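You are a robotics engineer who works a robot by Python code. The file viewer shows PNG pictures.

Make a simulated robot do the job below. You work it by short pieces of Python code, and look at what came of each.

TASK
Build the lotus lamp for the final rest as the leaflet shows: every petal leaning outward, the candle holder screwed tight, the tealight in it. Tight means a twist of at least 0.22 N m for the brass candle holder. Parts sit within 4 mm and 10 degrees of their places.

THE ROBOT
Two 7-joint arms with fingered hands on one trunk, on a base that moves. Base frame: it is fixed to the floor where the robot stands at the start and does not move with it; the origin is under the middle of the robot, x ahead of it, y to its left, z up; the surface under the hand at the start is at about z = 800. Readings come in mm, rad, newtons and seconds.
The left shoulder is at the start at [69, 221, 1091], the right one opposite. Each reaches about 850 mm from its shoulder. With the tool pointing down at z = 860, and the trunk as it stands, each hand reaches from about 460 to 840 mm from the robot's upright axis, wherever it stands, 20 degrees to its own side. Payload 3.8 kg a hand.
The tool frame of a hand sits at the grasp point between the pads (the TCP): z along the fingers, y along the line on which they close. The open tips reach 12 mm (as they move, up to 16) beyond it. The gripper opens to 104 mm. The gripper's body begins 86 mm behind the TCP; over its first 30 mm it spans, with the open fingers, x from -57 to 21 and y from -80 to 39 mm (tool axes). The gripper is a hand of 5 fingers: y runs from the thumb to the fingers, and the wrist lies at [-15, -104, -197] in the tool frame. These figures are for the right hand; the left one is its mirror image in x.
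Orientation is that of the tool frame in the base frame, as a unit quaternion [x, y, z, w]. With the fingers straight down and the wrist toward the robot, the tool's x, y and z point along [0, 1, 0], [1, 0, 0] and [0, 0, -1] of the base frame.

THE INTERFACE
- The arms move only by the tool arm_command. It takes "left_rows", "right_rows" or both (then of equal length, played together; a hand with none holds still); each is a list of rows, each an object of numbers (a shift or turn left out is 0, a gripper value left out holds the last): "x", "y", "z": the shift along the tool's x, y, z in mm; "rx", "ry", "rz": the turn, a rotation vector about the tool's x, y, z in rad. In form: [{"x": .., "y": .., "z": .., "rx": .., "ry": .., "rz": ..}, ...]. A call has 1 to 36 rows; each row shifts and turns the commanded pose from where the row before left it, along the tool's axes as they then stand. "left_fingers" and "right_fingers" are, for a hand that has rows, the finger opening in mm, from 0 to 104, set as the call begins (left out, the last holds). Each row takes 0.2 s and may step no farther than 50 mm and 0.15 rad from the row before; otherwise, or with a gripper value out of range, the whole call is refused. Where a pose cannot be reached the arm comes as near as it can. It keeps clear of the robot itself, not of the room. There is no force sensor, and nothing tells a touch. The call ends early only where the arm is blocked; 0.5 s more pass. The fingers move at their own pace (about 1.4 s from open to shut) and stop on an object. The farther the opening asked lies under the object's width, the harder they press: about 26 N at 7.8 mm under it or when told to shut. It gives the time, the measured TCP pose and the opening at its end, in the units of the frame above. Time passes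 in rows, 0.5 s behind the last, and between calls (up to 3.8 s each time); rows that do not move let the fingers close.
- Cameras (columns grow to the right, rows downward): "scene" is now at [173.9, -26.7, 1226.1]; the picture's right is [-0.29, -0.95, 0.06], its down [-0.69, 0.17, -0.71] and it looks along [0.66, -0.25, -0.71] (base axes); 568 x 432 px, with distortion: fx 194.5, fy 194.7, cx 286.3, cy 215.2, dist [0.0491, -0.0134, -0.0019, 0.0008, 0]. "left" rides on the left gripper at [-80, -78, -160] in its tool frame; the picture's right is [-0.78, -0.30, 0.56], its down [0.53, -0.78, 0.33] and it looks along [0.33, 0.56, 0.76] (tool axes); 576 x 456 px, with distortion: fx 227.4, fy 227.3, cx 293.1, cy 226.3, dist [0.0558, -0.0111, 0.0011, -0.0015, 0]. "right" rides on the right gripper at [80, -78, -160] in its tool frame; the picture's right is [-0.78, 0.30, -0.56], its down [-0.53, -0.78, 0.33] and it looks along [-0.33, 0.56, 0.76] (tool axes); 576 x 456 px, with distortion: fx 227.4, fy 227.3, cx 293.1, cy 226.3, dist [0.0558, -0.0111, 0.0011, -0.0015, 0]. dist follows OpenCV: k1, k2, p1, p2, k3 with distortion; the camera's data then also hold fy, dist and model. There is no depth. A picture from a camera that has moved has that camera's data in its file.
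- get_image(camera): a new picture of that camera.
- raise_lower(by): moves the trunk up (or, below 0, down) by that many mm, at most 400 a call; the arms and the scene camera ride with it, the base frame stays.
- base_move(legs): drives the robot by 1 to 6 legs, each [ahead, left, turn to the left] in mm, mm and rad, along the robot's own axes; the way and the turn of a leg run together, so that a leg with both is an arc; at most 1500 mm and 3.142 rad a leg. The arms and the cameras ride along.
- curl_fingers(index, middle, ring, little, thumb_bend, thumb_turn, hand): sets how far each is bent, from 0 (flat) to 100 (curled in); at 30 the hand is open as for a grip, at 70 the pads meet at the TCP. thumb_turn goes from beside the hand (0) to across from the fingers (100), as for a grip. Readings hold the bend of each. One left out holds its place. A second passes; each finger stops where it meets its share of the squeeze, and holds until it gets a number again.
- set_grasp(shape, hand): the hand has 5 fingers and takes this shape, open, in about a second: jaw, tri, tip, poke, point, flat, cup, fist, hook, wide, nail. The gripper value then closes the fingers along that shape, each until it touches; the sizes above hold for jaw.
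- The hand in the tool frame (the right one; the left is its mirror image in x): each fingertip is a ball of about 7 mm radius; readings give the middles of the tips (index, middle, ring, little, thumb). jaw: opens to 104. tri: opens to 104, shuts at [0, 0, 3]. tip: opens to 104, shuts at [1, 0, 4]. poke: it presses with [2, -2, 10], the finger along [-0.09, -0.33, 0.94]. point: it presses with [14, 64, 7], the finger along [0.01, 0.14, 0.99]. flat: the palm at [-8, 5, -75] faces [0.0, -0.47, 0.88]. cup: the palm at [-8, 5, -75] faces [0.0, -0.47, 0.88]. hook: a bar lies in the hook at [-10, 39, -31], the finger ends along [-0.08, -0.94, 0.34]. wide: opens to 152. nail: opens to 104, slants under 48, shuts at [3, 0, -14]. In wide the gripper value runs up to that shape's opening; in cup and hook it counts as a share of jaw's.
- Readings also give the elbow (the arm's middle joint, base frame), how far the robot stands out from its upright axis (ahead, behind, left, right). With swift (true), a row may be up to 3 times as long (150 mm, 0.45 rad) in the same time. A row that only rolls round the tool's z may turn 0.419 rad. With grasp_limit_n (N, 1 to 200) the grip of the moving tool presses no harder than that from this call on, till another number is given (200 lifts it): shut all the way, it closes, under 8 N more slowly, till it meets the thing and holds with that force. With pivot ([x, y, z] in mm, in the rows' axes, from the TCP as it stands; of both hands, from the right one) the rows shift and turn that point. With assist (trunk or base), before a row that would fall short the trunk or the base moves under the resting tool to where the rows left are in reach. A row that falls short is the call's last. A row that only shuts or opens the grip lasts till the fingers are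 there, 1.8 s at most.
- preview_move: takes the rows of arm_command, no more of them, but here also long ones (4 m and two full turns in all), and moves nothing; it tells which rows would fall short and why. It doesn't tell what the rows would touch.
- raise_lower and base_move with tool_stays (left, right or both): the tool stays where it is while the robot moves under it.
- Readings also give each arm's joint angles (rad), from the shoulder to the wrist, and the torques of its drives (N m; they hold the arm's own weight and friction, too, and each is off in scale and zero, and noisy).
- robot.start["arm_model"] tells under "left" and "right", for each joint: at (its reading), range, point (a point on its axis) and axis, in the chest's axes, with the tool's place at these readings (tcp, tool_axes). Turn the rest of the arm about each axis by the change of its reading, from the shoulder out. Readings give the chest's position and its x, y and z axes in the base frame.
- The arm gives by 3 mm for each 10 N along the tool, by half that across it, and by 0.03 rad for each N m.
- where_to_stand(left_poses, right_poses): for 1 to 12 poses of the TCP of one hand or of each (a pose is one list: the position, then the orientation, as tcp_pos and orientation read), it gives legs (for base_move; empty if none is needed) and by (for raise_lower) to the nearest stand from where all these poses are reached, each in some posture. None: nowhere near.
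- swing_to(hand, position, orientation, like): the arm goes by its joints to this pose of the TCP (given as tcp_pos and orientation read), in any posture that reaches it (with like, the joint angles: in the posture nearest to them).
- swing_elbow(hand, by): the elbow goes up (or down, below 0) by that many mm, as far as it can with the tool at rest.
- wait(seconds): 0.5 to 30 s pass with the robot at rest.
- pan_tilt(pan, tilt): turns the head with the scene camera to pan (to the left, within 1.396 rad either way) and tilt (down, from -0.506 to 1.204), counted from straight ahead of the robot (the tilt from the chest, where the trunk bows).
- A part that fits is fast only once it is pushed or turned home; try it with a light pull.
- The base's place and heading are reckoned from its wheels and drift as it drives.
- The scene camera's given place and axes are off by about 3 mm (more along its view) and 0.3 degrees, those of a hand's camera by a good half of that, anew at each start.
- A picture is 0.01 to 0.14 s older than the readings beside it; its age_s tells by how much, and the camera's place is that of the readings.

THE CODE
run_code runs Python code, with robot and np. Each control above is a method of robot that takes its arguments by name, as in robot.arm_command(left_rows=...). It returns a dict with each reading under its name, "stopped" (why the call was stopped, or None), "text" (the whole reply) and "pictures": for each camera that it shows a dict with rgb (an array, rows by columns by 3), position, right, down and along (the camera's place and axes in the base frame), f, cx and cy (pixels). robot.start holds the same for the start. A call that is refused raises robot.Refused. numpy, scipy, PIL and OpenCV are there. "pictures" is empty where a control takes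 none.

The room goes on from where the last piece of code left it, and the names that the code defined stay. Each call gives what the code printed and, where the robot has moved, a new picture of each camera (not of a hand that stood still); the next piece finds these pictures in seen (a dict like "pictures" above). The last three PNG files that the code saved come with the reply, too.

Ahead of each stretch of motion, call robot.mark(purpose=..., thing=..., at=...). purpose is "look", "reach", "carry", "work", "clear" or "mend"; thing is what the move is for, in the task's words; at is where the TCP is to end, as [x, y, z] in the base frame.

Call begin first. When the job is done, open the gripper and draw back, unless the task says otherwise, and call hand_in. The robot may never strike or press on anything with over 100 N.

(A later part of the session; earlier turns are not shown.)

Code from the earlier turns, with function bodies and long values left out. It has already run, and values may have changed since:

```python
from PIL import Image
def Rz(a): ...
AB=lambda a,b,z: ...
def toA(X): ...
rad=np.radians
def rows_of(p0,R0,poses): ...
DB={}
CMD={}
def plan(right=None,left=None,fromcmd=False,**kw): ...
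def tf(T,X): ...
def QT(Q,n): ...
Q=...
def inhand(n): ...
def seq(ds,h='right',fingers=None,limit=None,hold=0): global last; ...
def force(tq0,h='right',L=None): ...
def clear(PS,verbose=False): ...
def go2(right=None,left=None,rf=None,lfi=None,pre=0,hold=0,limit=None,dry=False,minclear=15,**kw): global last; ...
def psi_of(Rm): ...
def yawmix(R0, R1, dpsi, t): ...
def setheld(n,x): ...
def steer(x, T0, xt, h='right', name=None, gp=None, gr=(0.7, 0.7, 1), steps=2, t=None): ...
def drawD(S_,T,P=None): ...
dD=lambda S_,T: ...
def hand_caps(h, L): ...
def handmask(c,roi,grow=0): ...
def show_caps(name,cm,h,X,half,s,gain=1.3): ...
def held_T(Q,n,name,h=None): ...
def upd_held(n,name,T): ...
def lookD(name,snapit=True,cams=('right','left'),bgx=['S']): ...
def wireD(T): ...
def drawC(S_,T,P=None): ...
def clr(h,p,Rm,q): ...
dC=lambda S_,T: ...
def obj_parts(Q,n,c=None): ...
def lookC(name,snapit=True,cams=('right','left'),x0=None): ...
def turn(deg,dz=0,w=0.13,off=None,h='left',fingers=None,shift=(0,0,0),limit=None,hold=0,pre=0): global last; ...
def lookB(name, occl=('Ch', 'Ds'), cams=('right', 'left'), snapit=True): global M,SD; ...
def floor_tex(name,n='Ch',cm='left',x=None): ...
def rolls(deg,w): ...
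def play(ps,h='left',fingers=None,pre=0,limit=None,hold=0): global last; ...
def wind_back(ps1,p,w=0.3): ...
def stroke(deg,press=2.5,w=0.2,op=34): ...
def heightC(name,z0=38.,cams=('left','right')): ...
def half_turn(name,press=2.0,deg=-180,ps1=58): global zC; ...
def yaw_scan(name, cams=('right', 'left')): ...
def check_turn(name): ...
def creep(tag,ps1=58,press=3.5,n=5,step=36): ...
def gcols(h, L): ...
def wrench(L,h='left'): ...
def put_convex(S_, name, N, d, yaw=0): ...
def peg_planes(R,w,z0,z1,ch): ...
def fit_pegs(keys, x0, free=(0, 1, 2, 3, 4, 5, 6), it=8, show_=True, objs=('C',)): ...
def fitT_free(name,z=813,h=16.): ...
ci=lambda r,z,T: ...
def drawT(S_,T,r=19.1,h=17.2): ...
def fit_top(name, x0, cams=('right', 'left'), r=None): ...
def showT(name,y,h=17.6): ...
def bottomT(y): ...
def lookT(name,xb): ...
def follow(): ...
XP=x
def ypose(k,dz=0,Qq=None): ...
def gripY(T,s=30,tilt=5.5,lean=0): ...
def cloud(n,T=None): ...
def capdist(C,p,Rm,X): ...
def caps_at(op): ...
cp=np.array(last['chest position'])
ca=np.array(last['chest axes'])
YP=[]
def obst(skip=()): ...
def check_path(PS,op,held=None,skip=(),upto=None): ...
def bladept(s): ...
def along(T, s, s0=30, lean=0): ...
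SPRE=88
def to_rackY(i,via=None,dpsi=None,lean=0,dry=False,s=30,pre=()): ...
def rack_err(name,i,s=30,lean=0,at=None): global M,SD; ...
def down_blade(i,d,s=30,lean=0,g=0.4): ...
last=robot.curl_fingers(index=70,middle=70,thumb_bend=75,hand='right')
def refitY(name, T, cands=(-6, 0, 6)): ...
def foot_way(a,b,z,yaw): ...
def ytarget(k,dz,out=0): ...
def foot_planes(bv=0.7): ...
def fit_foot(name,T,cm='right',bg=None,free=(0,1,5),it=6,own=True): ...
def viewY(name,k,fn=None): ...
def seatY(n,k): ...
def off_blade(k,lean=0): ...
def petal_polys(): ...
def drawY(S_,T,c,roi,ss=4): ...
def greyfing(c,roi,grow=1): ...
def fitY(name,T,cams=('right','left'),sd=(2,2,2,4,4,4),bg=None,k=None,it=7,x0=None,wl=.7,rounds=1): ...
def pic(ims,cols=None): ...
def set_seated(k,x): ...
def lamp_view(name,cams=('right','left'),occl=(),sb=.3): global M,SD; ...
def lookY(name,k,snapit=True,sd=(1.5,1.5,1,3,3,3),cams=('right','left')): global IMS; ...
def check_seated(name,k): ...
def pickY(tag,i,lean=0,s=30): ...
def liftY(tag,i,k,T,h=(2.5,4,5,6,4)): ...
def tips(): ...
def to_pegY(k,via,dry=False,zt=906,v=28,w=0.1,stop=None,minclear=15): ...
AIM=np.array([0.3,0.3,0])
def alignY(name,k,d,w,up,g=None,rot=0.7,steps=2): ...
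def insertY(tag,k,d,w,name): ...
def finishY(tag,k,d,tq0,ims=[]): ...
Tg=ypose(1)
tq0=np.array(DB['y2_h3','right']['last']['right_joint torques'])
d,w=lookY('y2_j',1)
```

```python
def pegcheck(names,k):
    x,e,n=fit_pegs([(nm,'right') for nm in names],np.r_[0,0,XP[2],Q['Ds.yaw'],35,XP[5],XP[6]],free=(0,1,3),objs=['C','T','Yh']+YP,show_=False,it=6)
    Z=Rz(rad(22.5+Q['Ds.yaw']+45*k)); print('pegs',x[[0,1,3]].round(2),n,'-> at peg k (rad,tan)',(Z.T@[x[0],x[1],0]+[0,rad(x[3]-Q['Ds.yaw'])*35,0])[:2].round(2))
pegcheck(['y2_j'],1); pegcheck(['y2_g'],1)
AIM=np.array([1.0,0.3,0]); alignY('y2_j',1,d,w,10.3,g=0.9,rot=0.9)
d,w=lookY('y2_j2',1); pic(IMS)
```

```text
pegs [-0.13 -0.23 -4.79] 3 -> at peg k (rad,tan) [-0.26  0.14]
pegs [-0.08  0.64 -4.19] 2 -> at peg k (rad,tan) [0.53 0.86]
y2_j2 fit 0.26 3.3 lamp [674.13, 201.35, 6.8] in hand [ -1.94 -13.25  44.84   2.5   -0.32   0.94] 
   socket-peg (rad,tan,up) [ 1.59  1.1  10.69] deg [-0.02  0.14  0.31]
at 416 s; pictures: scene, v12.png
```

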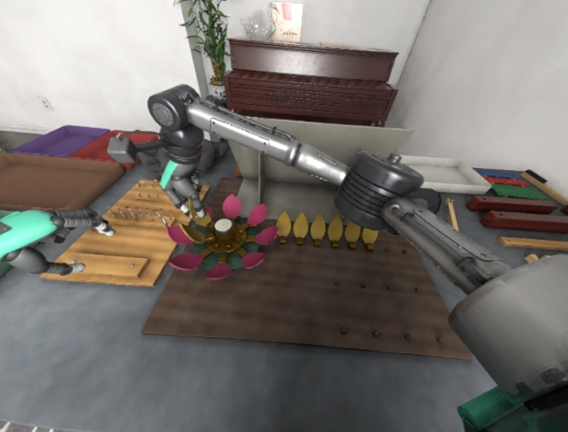

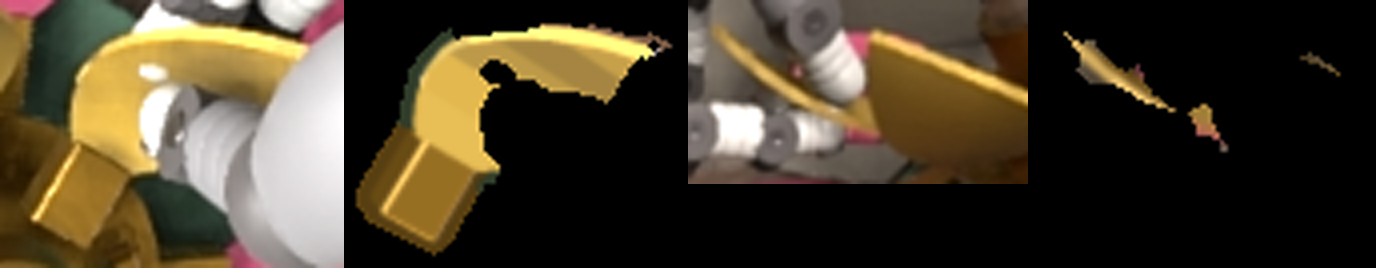

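```python
robot.mark(purpose="work",thing="yellow petal",at=ytarget(1,0)[0].tolist()); tq0=np.array(last['right_joint torques'])
seq([Tg[1]@[-0.1,-0.5,-1.4]]+[[0,0,-1.6]]*3); print('   force',force(tq0))
d,w=lookY('y2_k',1); pic(IMS)
```

```text
t 417.1 | right A[697.4, 264.6, 889.4] op 0.0 q [1.61, 0.14, -1.26, 1.23, 1.29, -1.55, 0.17]
   force [ 0.5  0.8 -0.3]
y2_k fit 0.26 3.1 lamp [674.16, 201.31, 6.76] in hand [ -1.82 -13.19  44.79   2.02  -0.4    1.71] 
   socket-peg (rad,tan,up) [1.31 0.13 4.4 ] deg [-0.43 -0.28 -0.37]
at 417 s; pictures: scene, right, v13.png
```

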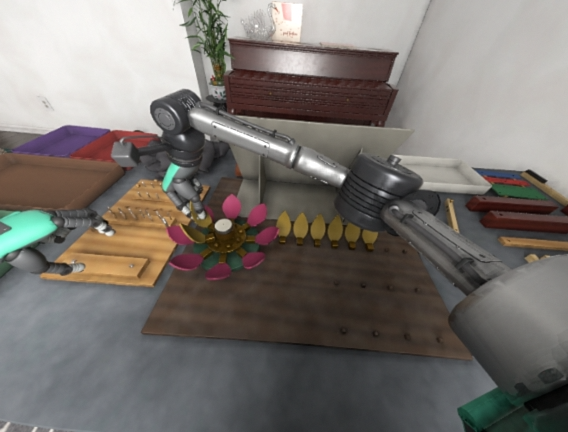

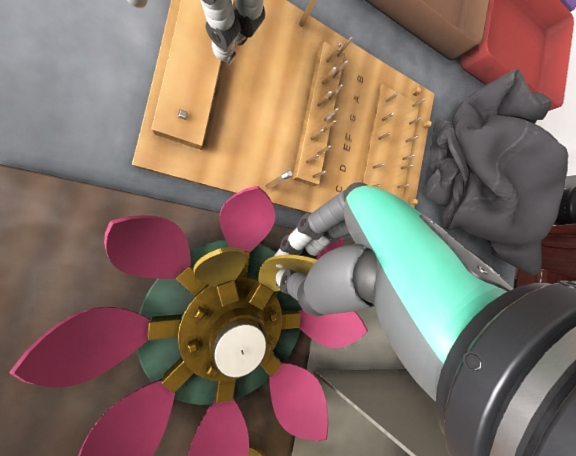

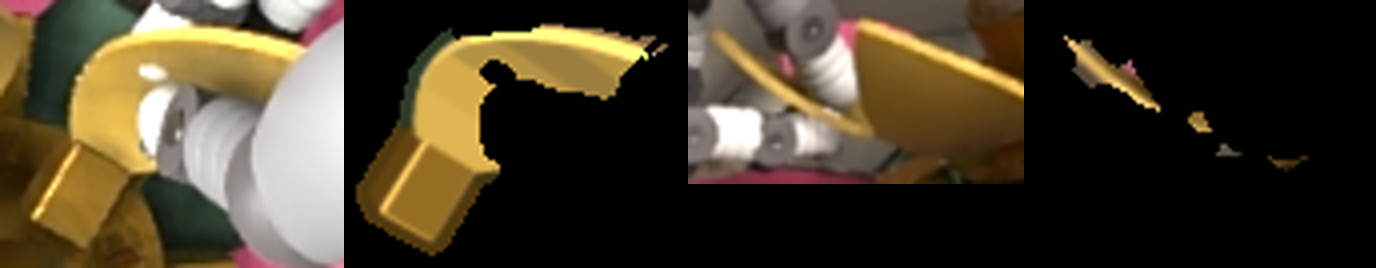

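```python
AIM=np.array([1.3,0.3,0]); finishY('y2',1,d,tq0); off_blade(1); x,ims=check_seated('y2_z',1); pic(ims)
```

```text
t 418.1 | right A[696.0, 265.8, 883.4] op 0.0 q [1.6, 0.15, -1.27, 1.24, 1.29, -1.54, 0.17]
   force [ 0.6  0.5 -2.9]
y2_s fit 0.26 3.2 lamp [674.21, 201.26, 6.78] in hand [ -2.03 -13.64  44.76   3.04  -0.5    1.72] 
   socket-peg (rad,tan,up) [ 0.92 -0.02 -0.86] deg [-0.52  0.71 -0.34]
t 419.7 | right A[697.3, 264.2, 882.8] op 22.6 q [1.6, 0.15, -1.27, 1.24, 1.29, -1.54, 0.17]
rows 4 clear leaflet/other hand (63, 132) 
t 421.0 | right A[703.4, 281.8, 937.1] op 22.6 q [1.63, 0.2, -1.19, 1.35, 1.25, -1.48, 0.24]
   err right [-0.6  1.6 -1.9]
   seated 1 [ 0.01  0.52 -0.43 -0.27  0.59 -0.93] fit 0.27 3.4 lamp [674.23, 201.24, 6.79]
at 421 s; pictures: scene, right, v14.png, v15.png
```

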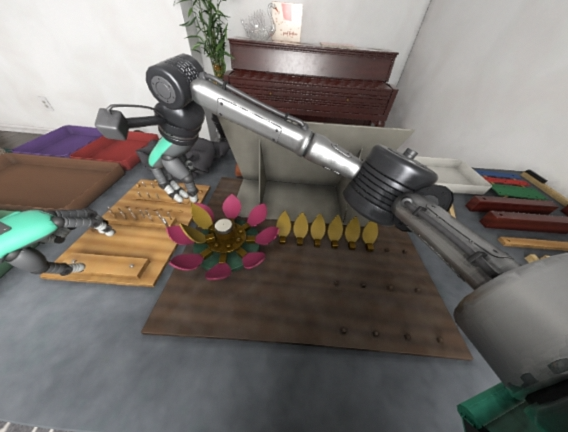

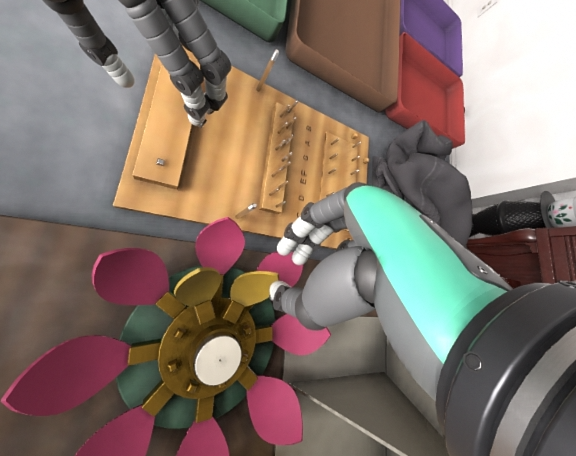

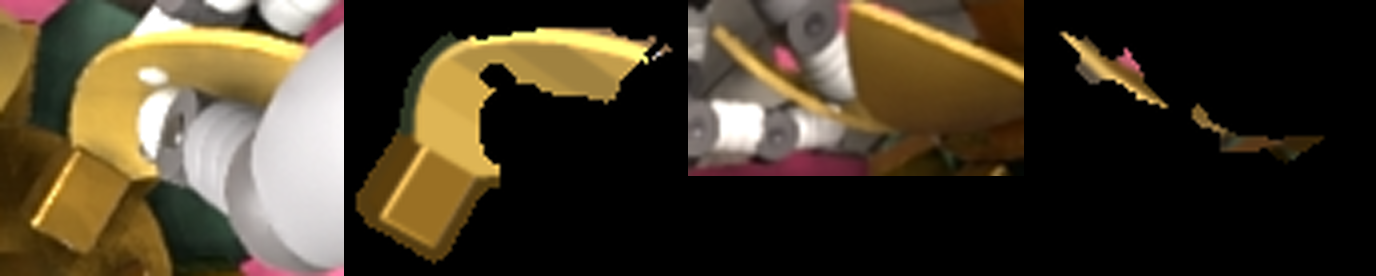

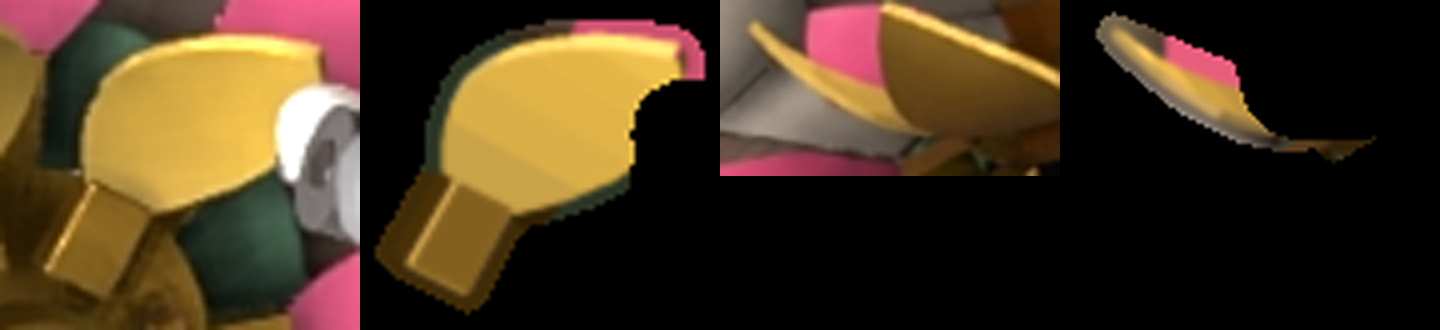

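```python
import inspect
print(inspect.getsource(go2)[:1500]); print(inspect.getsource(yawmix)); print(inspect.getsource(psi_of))
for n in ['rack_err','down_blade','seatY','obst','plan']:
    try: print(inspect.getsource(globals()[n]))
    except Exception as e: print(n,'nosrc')
for i in range(8): T=QT(Q,f'Y{i}'); print(i,toA(T[0]).round(1), psi_of(gripY(T)[1]), toA(gripY(T)[0]).round(1))
for k in range(8): print(k, toA(ypose(k)[0]).round(1), round(psi_of(ytarget(k,0)[1]),1), toA(ytarget(k,0)[0]).round(1))
print(toA(CMD['right'][0]),psi_of(CMD['right'][1]), last['right_joint angles'] if 'right_joint angles' in last else list(last.keys()))
p=robot.get_image(camera='scene'); Image.fromarray(p['pictures']['scene']['rgb']).resize((1136,864),Image.BICUBIC).save('sc_now.png')
```

```text
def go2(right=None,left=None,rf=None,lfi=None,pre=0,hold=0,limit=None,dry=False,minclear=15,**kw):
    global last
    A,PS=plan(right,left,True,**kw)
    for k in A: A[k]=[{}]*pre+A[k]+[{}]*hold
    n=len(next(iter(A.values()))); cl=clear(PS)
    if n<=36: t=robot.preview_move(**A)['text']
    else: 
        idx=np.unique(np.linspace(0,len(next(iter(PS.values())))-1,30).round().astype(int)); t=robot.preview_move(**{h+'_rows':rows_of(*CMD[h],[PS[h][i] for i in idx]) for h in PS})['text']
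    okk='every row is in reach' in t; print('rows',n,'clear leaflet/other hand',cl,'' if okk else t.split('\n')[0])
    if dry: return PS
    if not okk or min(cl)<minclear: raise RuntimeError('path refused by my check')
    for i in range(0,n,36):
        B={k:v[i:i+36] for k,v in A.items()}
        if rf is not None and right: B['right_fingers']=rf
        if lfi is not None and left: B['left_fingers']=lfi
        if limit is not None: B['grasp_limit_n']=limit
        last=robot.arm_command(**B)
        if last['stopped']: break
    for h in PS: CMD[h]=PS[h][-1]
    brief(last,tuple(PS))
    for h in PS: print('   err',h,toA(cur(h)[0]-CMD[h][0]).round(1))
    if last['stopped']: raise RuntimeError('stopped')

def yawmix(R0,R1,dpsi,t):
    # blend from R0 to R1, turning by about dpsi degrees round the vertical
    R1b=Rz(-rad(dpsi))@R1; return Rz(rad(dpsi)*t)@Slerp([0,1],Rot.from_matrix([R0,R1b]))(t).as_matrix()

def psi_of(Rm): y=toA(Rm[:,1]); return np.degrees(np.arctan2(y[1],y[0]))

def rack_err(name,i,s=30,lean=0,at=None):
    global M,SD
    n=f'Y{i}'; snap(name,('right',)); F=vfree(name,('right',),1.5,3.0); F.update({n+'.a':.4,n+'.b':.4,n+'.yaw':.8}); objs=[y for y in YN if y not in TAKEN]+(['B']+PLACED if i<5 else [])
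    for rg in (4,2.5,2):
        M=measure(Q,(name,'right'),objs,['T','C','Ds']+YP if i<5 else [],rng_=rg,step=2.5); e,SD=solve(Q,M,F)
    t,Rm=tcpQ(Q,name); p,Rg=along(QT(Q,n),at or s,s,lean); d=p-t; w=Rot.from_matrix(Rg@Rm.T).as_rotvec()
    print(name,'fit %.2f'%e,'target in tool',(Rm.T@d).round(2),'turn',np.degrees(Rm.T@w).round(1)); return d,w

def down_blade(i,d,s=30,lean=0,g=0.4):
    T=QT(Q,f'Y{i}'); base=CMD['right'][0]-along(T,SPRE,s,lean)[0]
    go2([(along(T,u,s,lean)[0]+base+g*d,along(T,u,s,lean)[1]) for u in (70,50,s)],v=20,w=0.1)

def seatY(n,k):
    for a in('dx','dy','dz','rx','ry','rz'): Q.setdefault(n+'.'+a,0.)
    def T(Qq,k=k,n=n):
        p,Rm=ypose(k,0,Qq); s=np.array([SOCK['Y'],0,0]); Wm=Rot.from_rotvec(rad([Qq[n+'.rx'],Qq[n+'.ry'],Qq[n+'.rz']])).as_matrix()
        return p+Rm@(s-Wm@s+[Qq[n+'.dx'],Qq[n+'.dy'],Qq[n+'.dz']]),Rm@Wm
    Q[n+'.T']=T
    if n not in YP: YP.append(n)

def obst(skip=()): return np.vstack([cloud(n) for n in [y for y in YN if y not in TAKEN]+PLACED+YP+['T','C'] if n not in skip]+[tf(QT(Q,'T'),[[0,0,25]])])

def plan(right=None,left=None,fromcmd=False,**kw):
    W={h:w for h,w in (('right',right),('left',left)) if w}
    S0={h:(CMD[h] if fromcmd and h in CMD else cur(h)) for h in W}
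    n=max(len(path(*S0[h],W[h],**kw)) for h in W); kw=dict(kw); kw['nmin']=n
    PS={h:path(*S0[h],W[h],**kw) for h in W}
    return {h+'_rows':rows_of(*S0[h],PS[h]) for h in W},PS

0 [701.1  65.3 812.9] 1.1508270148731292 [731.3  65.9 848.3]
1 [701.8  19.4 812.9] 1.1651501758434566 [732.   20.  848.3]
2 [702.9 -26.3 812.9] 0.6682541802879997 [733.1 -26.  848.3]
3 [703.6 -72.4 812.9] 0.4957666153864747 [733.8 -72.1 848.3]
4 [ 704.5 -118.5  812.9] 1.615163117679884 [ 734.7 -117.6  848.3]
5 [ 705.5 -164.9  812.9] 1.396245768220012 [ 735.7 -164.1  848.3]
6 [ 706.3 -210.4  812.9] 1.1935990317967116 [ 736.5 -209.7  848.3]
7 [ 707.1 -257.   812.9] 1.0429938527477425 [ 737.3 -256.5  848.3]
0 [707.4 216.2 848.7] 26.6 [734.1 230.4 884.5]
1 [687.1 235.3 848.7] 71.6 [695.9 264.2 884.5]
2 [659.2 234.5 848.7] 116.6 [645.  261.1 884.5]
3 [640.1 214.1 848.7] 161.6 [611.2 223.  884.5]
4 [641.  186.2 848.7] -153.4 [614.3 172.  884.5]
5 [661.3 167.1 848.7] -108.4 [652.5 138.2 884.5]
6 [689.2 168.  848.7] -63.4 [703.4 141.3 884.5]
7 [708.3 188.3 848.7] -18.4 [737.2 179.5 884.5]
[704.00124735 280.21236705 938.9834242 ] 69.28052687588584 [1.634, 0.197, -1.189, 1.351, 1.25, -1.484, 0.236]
at 421 s; pictures: sc_now.png
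```

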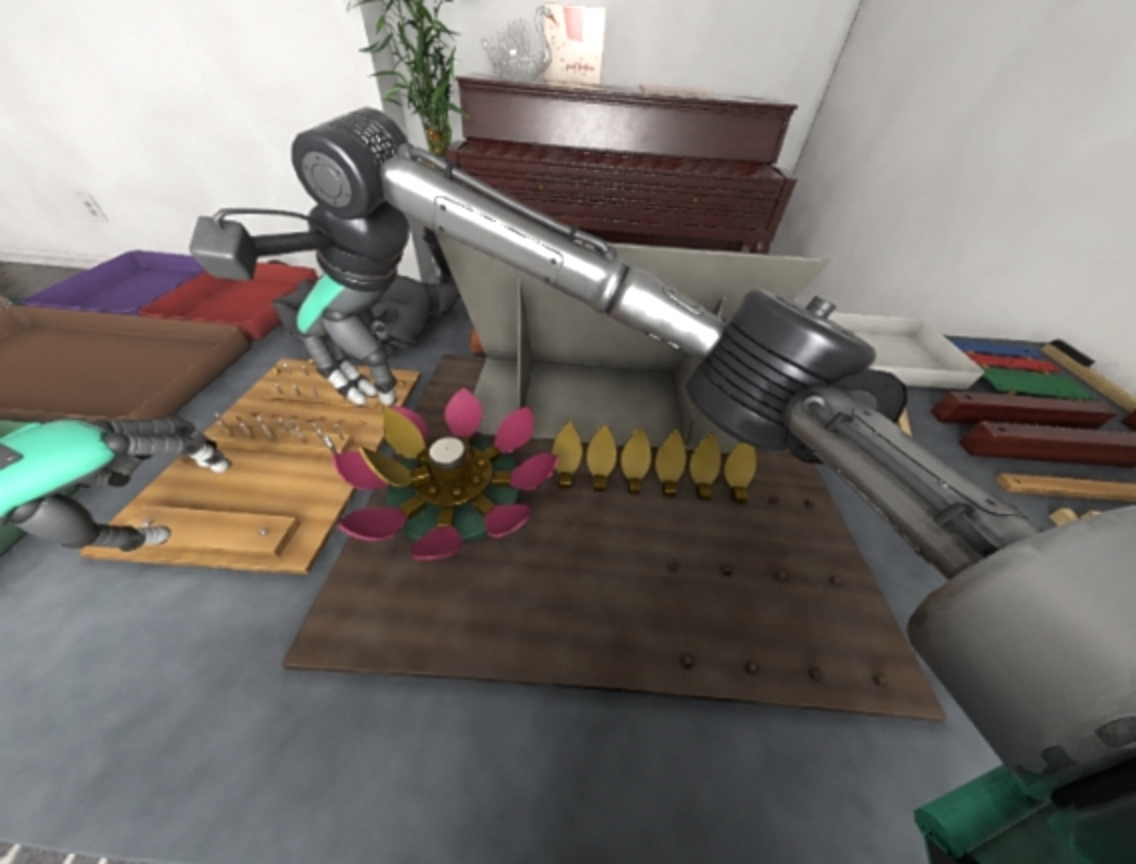

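```python
to_rackY(5,via=[(AB(680,245,957),.10),(AB(665,90,952),.55),(AB(705,-90,930),.95)],dry=True)
to_rackY(5,via=[(AB(650,235,955),.12),(AB(655,80,950),.55),(AB(705,-90,930),.95)],dry=True)
print(SPRE, toA(along(QT(Q,'Y5'),SPRE)[0]))
```

```text
rows 13 clear leaflet/other hand (45, 155) 
   hand to things 11.0
rows 13 clear leaflet/other hand (45, 149) 
   hand to things 7.8
88 [ 753.05275319 -163.70945269  903.24054882]
at 421 s; pictures: scene
```

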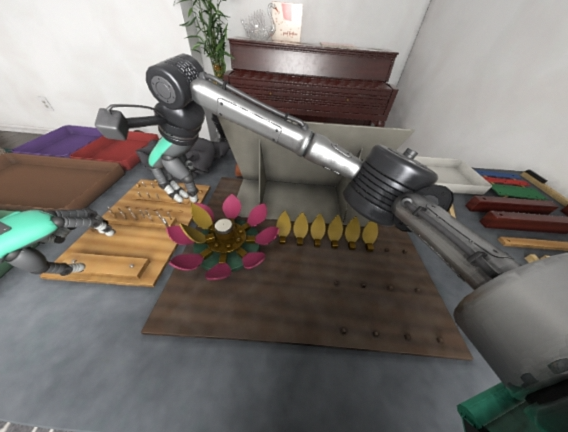

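```python
to_rackY(5,via=[(AB(680,245,957),.10),(AB(665,90,952),.55),(AB(705,-90,930),.95)])
T=pickY('y3',5); liftY('y3',5,3,T)
```

```text
rows 13 clear leaflet/other hand (45, 155) 
   hand to things 11.0
rows 13 clear leaflet/other hand (45, 155) 
t 423.9 | right A[750.8, -166.2, 900.2] op 24.4 q [1.26, 1.6, -0.99, 2.15, 1.3, -1.36, 0.92]
   err right [-2.2 -2.5 -3. ]
y3_a fit 0.30 target in tool [ 1.69  0.88 -3.05] turn [-0.1 -0.2  0.4]
rows 5 clear leaflet/other hand (30, 482) 
t 425.3 | right A[735.0, -162.8, 847.6] op 24.4 q [1.19, 1.49, -1.03, 2.02, 1.38, -1.43, 0.87]
   err right [-1.4  0.6 -1.8]
y3_b fit 0.34 target in tool [-0.79  0.42 -0.9 ] turn [ 0.2 -0.   0.2]
t 426.8 | right A[735.0, -162.8, 847.7] op 1.9 q [1.19, 1.5, -1.03, 2.02, 1.38, -1.43, 0.87]
   tips [8.0, 6.7, 3.0] [-7.6, 5.2, 3.8] [0.0, -7.4, 1.3]
t 428.2 | right A[735.9, -163.7, 870.6] op 0.1 q [1.22, 1.5, -1.0, 2.02, 1.41, -1.49, 0.86]
   tips [12.6, 4.6, 2.4] [-9.0, 4.9, 3.4] [0.0, -7.4, 1.3]
   in hand [-1.62, -13.34, 44.72, 0.92, 0.21, -3.76] fit 0.11 75
   in hand [ -1.5  -12.76  45.     0.3    1.45  -4.52] fit 4.1 over rack [-1.2 -1.4 22.6  3.2  0.4  3.4]
at 428 s; pictures: scene, right, v16.png
```

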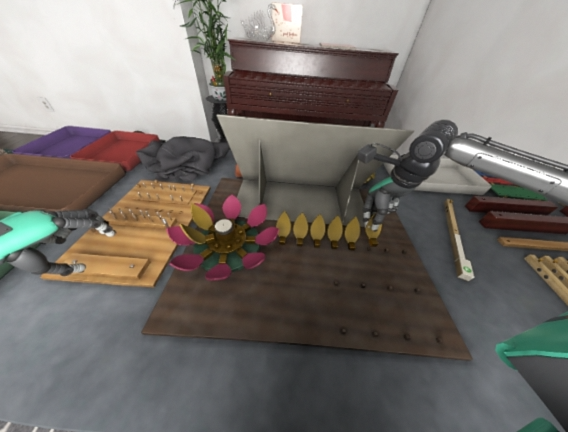

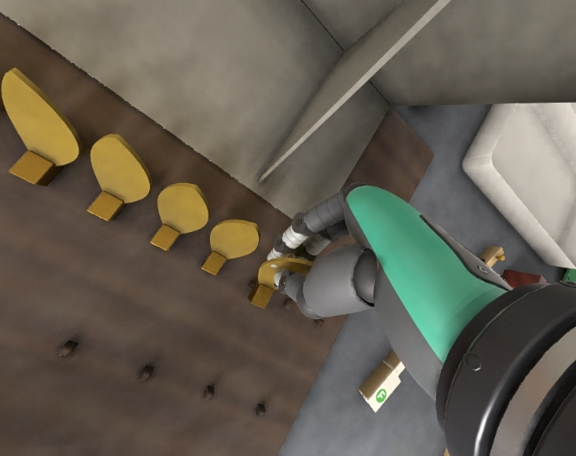

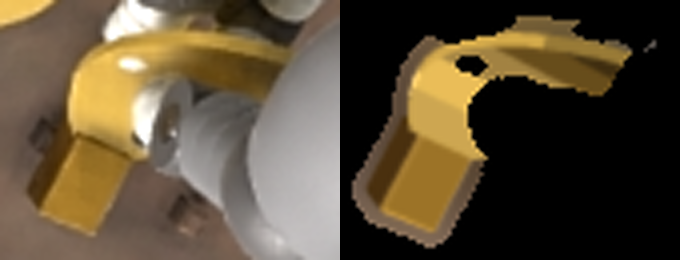

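```python
V=[(660,-125,840,8),(630,-30,852,45),(620,50,902,88),(628,150,906,140)]
to_pegY(3,V,dry=True)
pp,Rm=ytarget(3,0); cp,ca
print(robot.preview_move(right_rows=rows_of(*CMD['right'],[foot_way(*u) for u in V]+[ytarget(3,46,3.5),ytarget(3,0),along(ypose(3),SPRE)]))['text'][:600])
```

```text
rows 31 clear leaflet/other hand (42, 107) 
   hand, petal to things (np.float64(-2.7), np.float64(12.5))
every row is in reach
right fingertips at the last pose, as now bent (base frame): [[626.0, 27.0, 934.0], [639.0, 43.0, 933.0], [644.0, 60.0, 1003.0], [651.0, 69.0, 1009.0], [643.0, 29.0, 938.0]]
at 428 s; pictures: scene
```

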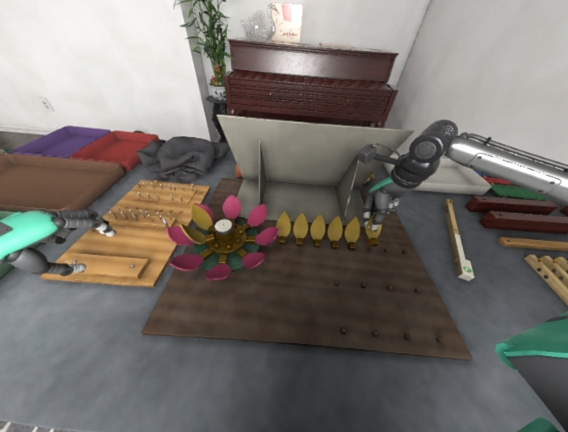

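```python
def where_path(W,op=0,held='Yh',**kw):
    from scipy.spatial import cKDTree
    A,PS=plan(W,None,True,**kw); X=obst(); C=caps_at(op); tr=cKDTree(X); loc=cloud('Yx',(np.zeros(3),np.eye(3))); out=[]
    for p,Rm in PS['right']:
        dp=np.nan
        if held: d,Rr=inhand(held); dp=tr.query(tf((p+Rm@d,Rm@Rr),loc))[0].min()
        out.append((*toA(p).round(0),round(psi_of(Rm)),round(capdist(C,p,Rm,X),1),round(dp,1)))
    for o in out: print([float(v) for v in o])
V=[(655,-150,840,5),(628,-40,850,42),(618,50,902,88),(628,150,906,140)]
to_pegY(3,V,dry=True)
z0=ypose(3)[0][2]; where_path([foot_way(*u) for u in V]+[ytarget(3,906-z0,3.5),ytarget(3,46,3.5)],v=28,w=.1)
```

```text
rows 31 clear leaflet/other hand (45, 107) 
   hand, petal to things (np.float64(9.7), np.float64(12.5))
[723.0, -159.0, 872.0, 1.0, 10.4, 23.0]
[698.0, -150.0, 874.0, 0.0, 12.4, 31.4]
[683.0, -135.0, 876.0, 3.0, 14.8, 38.9]
[678.0, -115.0, 877.0, 9.0, 12.2, 41.1]
[672.0, -96.0, 879.0, 15.0, 21.6, 44.8]
[667.0, -76.0, 880.0, 20.0, 23.9, 50.4]
[661.0, -57.0, 882.0, 26.0, 28.8, 51.5]
[656.0, -37.0, 883.0, 32.0, 37.4, 55.1]
[650.0, -19.0, 885.0, 37.0, 37.2, 58.6]
[646.0, -6.0, 891.0, 43.0, 47.2, 63.6]
[642.0, 7.0, 897.0, 48.0, 39.8, 68.4]
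[638.0, 19.0, 904.0, 54.0, 36.4, 74.6]
[634.0, 31.0, 910.0, 60.0, 39.8, 69.3]
[630.0, 43.0, 917.0, 65.0, 47.3, 63.3]
[626.0, 55.0, 923.0, 71.0, 45.9, 58.3]
[622.0, 67.0, 929.0, 77.0, 44.5, 54.0]
[618.0, 79.0, 935.0, 82.0, 45.7, 48.5]
[616.0, 89.0, 937.0, 88.0, 44.7, 42.1]
[614.0, 99.0, 937.0, 94.0, 44.3, 36.5]
[613.0, 108.0, 938.0, 99.0, 45.4, 31.8]
[611.0, 118.0, 938.0, 105.0, 47.7, 29.2]
[610.0, 127.0, 939.0, 111.0, 51.3, 29.4]
[608.0, 137.0, 939.0, 116.0, 55.8, 32.8]
[607.0, 146.0, 940.0, 122.0, 61.2, 37.7]
[605.0, 156.0, 940.0, 127.0, 62.7, 44.3]
[604.0, 165.0, 941.0, 133.0, 60.7, 48.3]
[604.0, 179.0, 941.0, 139.0, 59.2, 35.1]
[605.0, 196.0, 941.0, 144.0, 57.8, 22.1]
[606.0, 212.0, 941.0, 150.0, 49.0, 17.2]
[607.0, 224.0, 937.0, 154.0, 38.1, 15.8]
[607.0, 225.0, 929.0, 154.0, 34.0, 12.5]
at 428 s; pictures: scene
```

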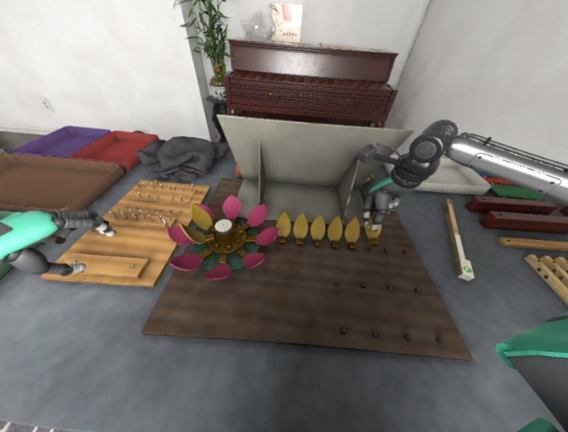

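```python
to_pegY(3,V)
d,w=lookY('y3_g',3,sd=(2,2,1,4,4,5)); pic(IMS)
```

```text
rows 31 clear leaflet/other hand (45, 107) 
   hand, petal to things (np.float64(9.7), np.float64(12.5))
rows 31 clear leaflet/other hand (45, 107) 
t 434.8 | right A[604.2, 223.9, 928.8] op 0.3 q [1.66, 0.23, -1.28, 1.64, 1.6, -1.69, -0.97]
   err right [-2.7 -1.  -0.6]
   tips [[7.3, 6.0, 2.8], [-8.6, 3.9, 3.5], [0.6, -7.9, 1.8]]
y3_g fit 0.24 2.9 lamp [674.19, 201.24, 6.84] in hand [ -2.62 -12.6   45.6   -2.06  -3.39   2.08] 
   socket-peg (rad,tan,up) [ 5.16 -0.11 44.6 ] deg [-7.41 -2.27 -3.4 ]
at 435 s; pictures: scene, right, v17.png
```

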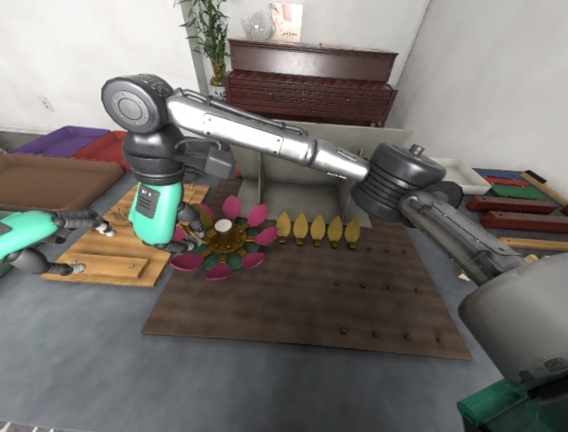

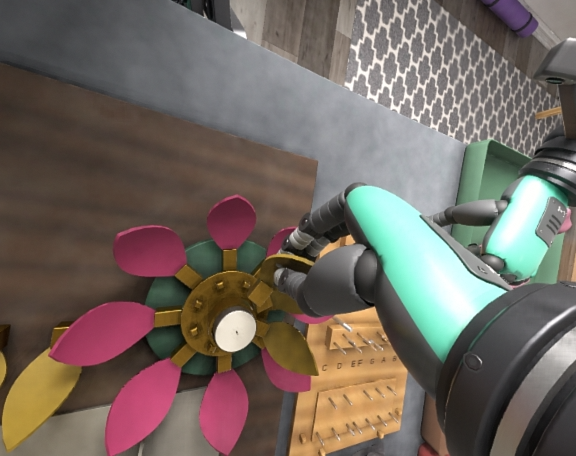

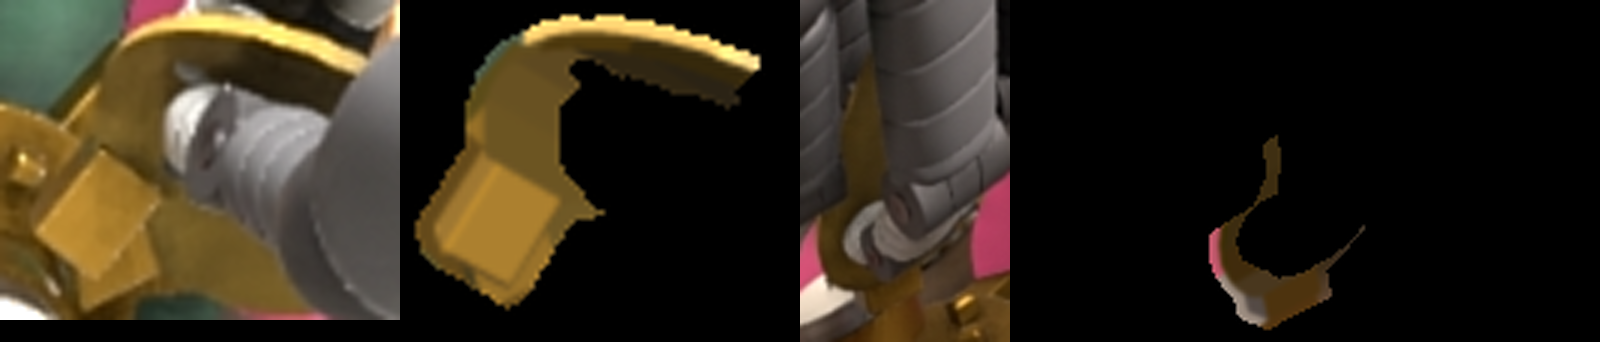

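```python
alignY('y3_g',3,d,w,12.5,rot=0.9,steps=5); d,w=lookY('y3_h',3); pic(IMS); print(tips())
```

```text
y3_h fit 0.24 2.6 lamp [674.14, 201.24, 6.81] in hand [ -1.96 -12.46  45.82  -2.49  -2.3    7.91] 
   socket-peg (rad,tan,up) [ 0.09  0.97 10.86] deg [-2.43 -0.16 -6.02]
[[6.1, 6.2, 4.9], [-8.6, 3.9, 3.5], [0.6, -7.6, 1.9]]
at 436 s; pictures: scene, right, v18.png
```

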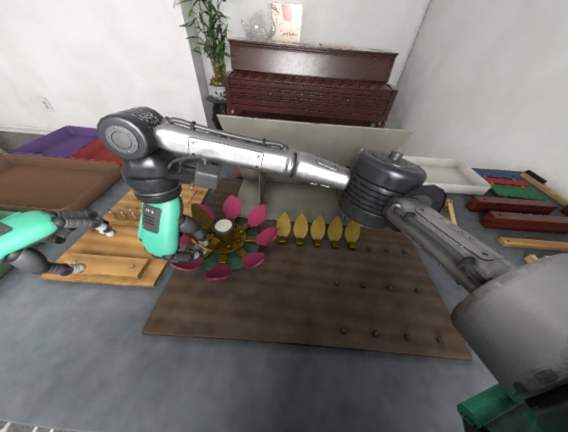

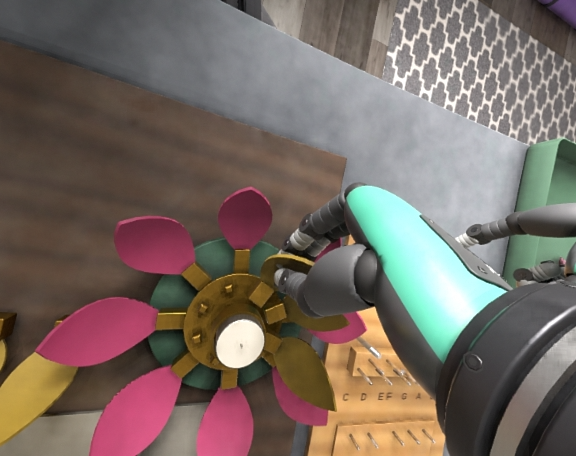

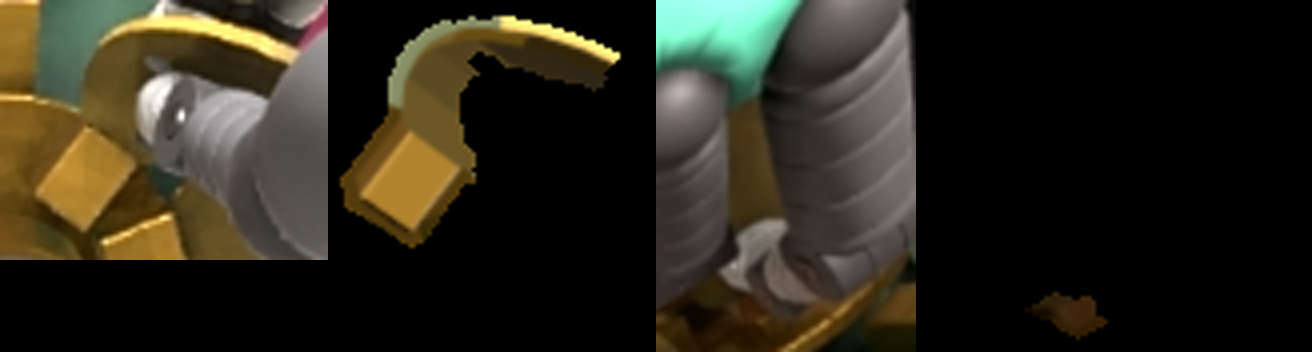

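```python
ok,d,w,name=insertY('y3',3,d,w,'y3_h'); print(ok,tips())
```

```text
y3_h2 fit 0.24 2.8 lamp [674.14, 201.27, 6.75] in hand [ -2.01 -12.62  45.76  -2.1   -2.16   7.92] 
   socket-peg (rad,tan,up) [ 1.25  0.83 11.38] deg [-0.12  0.03 -1.14]
t 438.5 | right A[605.6, 223.1, 889.7] op 0.5 q [1.68, 0.15, -1.42, 1.5, 1.65, -1.72, -1.13]
   force [-0.3  0.8 -0.6]
y3_i fit 0.24 3.0 lamp [674.13, 201.3, 6.72] in hand [ -2.61 -12.9   46.34   0.16  -1.7    7.48] 
   socket-peg (rad,tan,up) [1.32 1.45 5.88] deg [ 0.35  2.32 -0.96]
t 439.3 | right A[607.3, 223.6, 882.4] op 0.1 q [1.67, 0.14, -1.43, 1.5, 1.64, -1.71, -1.13]
   force [-0.8  0.2 -2.8]
y3_s fit 0.24 3.1 lamp [674.08, 201.28, 6.68] in hand [ -2.72 -14.5   45.65   2.25  -1.74   7.82] 
   socket-peg (rad,tan,up) [ 0.59  0.27 -0.06] deg [ 0.02  4.44 -1.12]
True [[6.1, 4.7, 3.1], [-8.5, 3.6, 3.5], [-1.9, -7.5, 1.6]]
at 439 s; pictures: scene, right, v19.png
```

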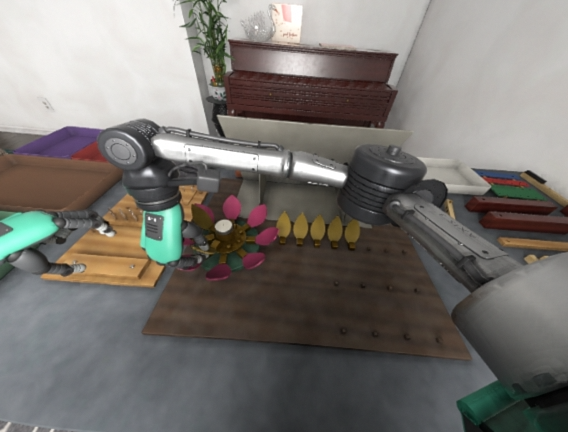

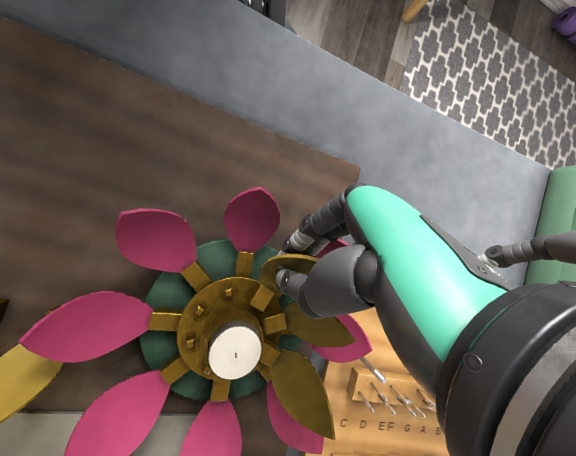

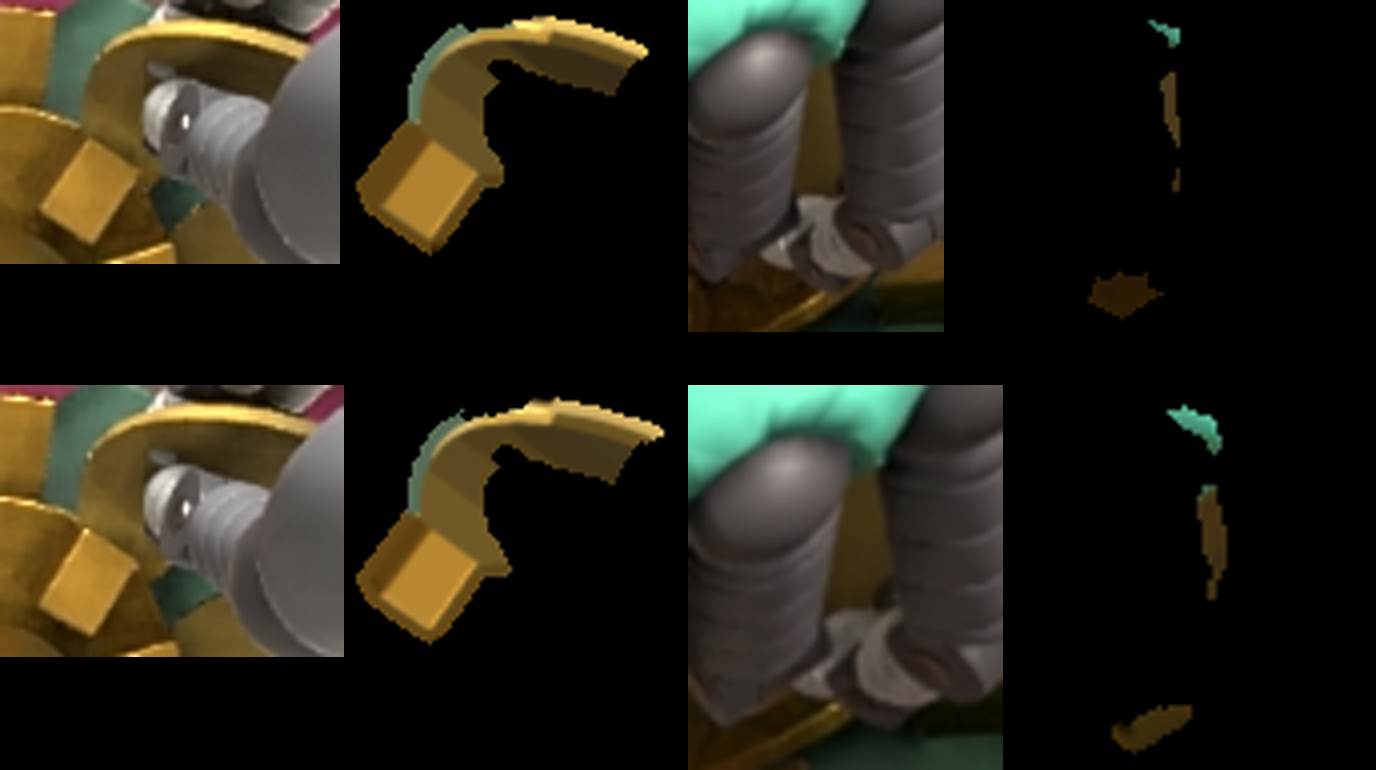

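```python
off_blade(3); x,ims=check_seated('y3_z',3); pic(ims)
```

```text
t 440.0 | right A[607.3, 223.9, 882.9] op 3.9 q [1.67, 0.14, -1.43, 1.5, 1.64, -1.72, -1.13]
rows 5 clear leaflet/other hand (123, 100) 
t 441.9 | right A[594.2, 228.5, 939.4] op 23.8 q [1.64, 0.23, -1.24, 1.52, 1.8, -1.69, -1.09]
   err right [-0.7 -2.7  0.4]
   seated 3 [ 0.01  0.53 -0.73 -0.3   0.77 -1.08] fit 0.27 3.3 lamp [674.07, 201.27, 6.72]
at 442 s; pictures: scene, right, v0.png
```

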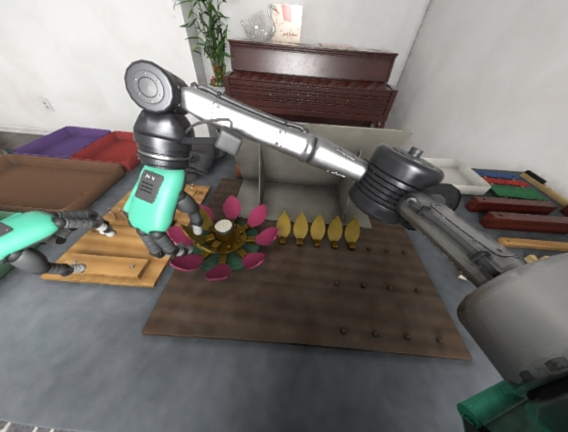

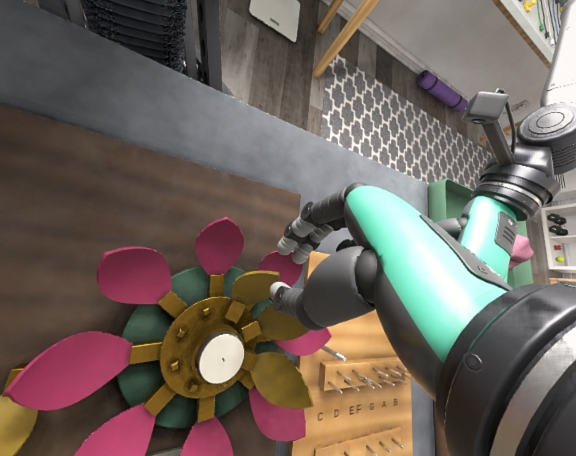

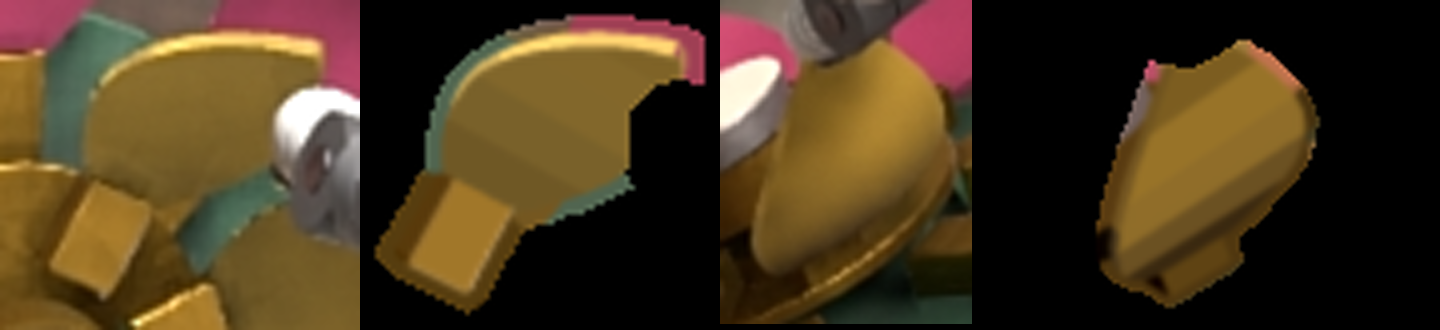

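```python
to_rackY(4,via=[(AB(598,205,955),.10),(AB(640,70,950),.55),(AB(705,-60,930),.95)],dry=True)
```

```text
rows 22 clear leaflet/other hand (46, 113) 
   hand to things 14.4
at 442 s; pictures: scene
```

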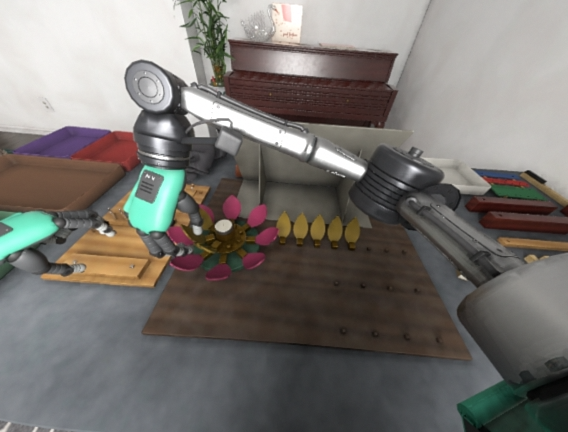

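```python
to_rackY(4,via=[(AB(598,205,955),.10),(AB(640,70,950),.55),(AB(705,-60,930),.95)])
T=pickY('y4',4); liftY('y4',4,0,T)
V=[(655,-105,840,3),(632,-20,852,10),(640,55,900,15),(680,150,906,21)]
to_pegY(0,V,dry=True)
```

```text
rows 22 clear leaflet/other hand (46, 113) 
   hand to things 14.4
rows 22 clear leaflet/other hand (46, 113) 
t 446.9 | right A[753.2, -118.9, 902.6] op 25.3 q [1.48, 1.45, -1.2, 2.15, 1.24, -1.45, 1.03]
   err right [ 1.2 -1.7 -0.6]
y4_a fit 0.28 target in tool [ 1.31  0.41 -1.35] turn [-0.2  0.1  0.6]
rows 5 clear leaflet/other hand (32, 441) 
t 448.3 | right A[735.2, -120.7, 847.0] op 25.3 q [1.4, 1.37, -1.24, 2.01, 1.35, -1.47, 0.97]
   err right [ 0.3 -3.8 -1.8]
y4_b fit 0.25 target in tool [ 1.12 -0.69 -1.42] turn [-0.1  0.   0.7]
t 449.8 | right A[735.5, -120.7, 847.4] op 0.2 q [1.4, 1.37, -1.24, 2.01, 1.35, -1.47, 0.97]
   tips [8.5, 5.6, 3.6] [-9.8, 6.0, 3.6] [-0.2, -7.6, 2.7]
t 451.3 | right A[735.1, -117.6, 868.6] op 0.2 q [1.43, 1.37, -1.21, 2.02, 1.38, -1.52, 0.98]
   tips [7.7, 7.2, 3.3] [-10.1, 3.6, 3.0] [1.7, -7.1, 1.9]
   in hand [2.98, -11.6, 45.2, 1.19, -0.61, 8.35] fit 0.23 83
   in hand [  2.79 -10.9   44.82  -0.51  -0.98   9.23] fit 4.7 over rack [ 0.9  3.1 21.  -5.2 -0.5 -7.8]
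Traceback (most recent call last):
  File "code217", line 2, in <module>
    T=pickY('y4',4); liftY('y4',4,0,T)
                     ~~~~~^^^^^^^^^^^^
  File "code195", line 13, in liftY
    if e>6 or np.abs(getheld('Yh')[3:]).max()>9: raise RuntimeError('check the hold')
                                                 ^^^^^^^^^^^^^^^^^^^^^^^^^^^^^^^^^^^^
RuntimeError: check the hold
at 451 s; pictures: scene, right, v1.png
```

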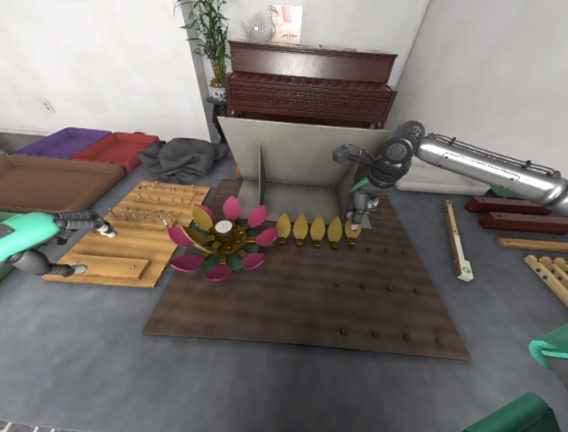

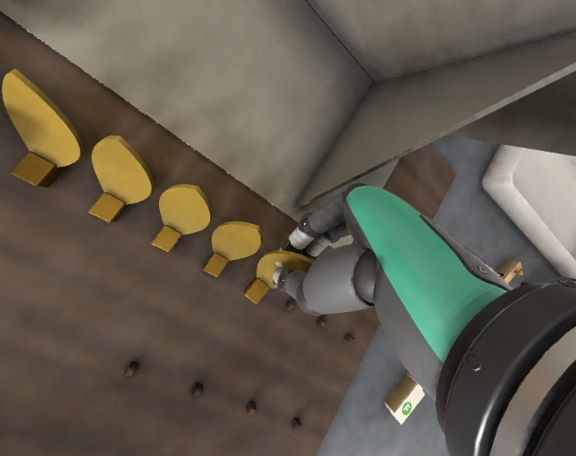

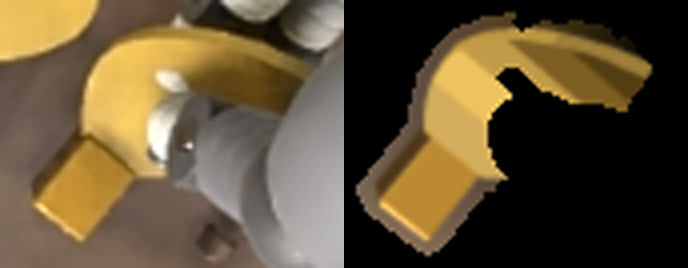

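```python
V=[(655,-108,840,-3),(632,-20,852,5),(640,55,900,12),(680,150,906,20)]
to_pegY(0,V,dry=True)
z0=ypose(0)[0][2]; where_path([foot_way(*u) for u in V]+[ytarget(0,906-z0,3.5),ytarget(0,46,3.5),ytarget(0,0)],v=28,w=.1)
print(clear({'right':[ytarget(0,46,3.5),ytarget(0,0),along(ypose(0),SPRE)]}))
```

```text
rows 17 clear leaflet/other hand (11, 188) 
   hand, petal to things (np.float64(11.8), np.float64(10.7))
[722.0, -115.0, 871.0, 3.0, 11.8, 18.3]
[695.0, -112.0, 874.0, 7.0, 18.6, 32.8]
[681.0, -94.0, 877.0, 10.0, 17.5, 38.5]
[675.0, -68.0, 880.0, 12.0, 13.7, 45.5]
[668.0, -42.0, 884.0, 14.0, 24.1, 52.7]
[664.0, -17.0, 889.0, 16.0, 27.8, 58.4]
[665.0, 6.0, 902.0, 18.0, 32.8, 56.5]
[667.0, 29.0, 916.0, 20.0, 39.2, 46.4]
[670.0, 53.0, 930.0, 22.0, 41.6, 42.9]
[677.0, 77.0, 936.0, 25.0, 42.4, 35.5]
[687.0, 102.0, 937.0, 27.0, 47.6, 32.7]
[697.0, 127.0, 939.0, 29.0, 56.8, 46.1]
[707.0, 152.0, 940.0, 31.0, 45.9, 33.0]
[717.0, 177.0, 941.0, 32.0, 43.0, 17.9]
[728.0, 202.0, 941.0, 34.0, 48.3, 14.8]
[737.0, 224.0, 938.0, 35.0, 42.3, 14.4]
[738.0, 228.0, 916.0, 35.0, 28.6, 7.6]
[736.0, 228.0, 891.0, 35.0, 18.8, 5.8]
[736.0, 227.0, 883.0, 35.0, 15.4, 5.3]
(11, 163)
at 451 s; pictures: scene
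```

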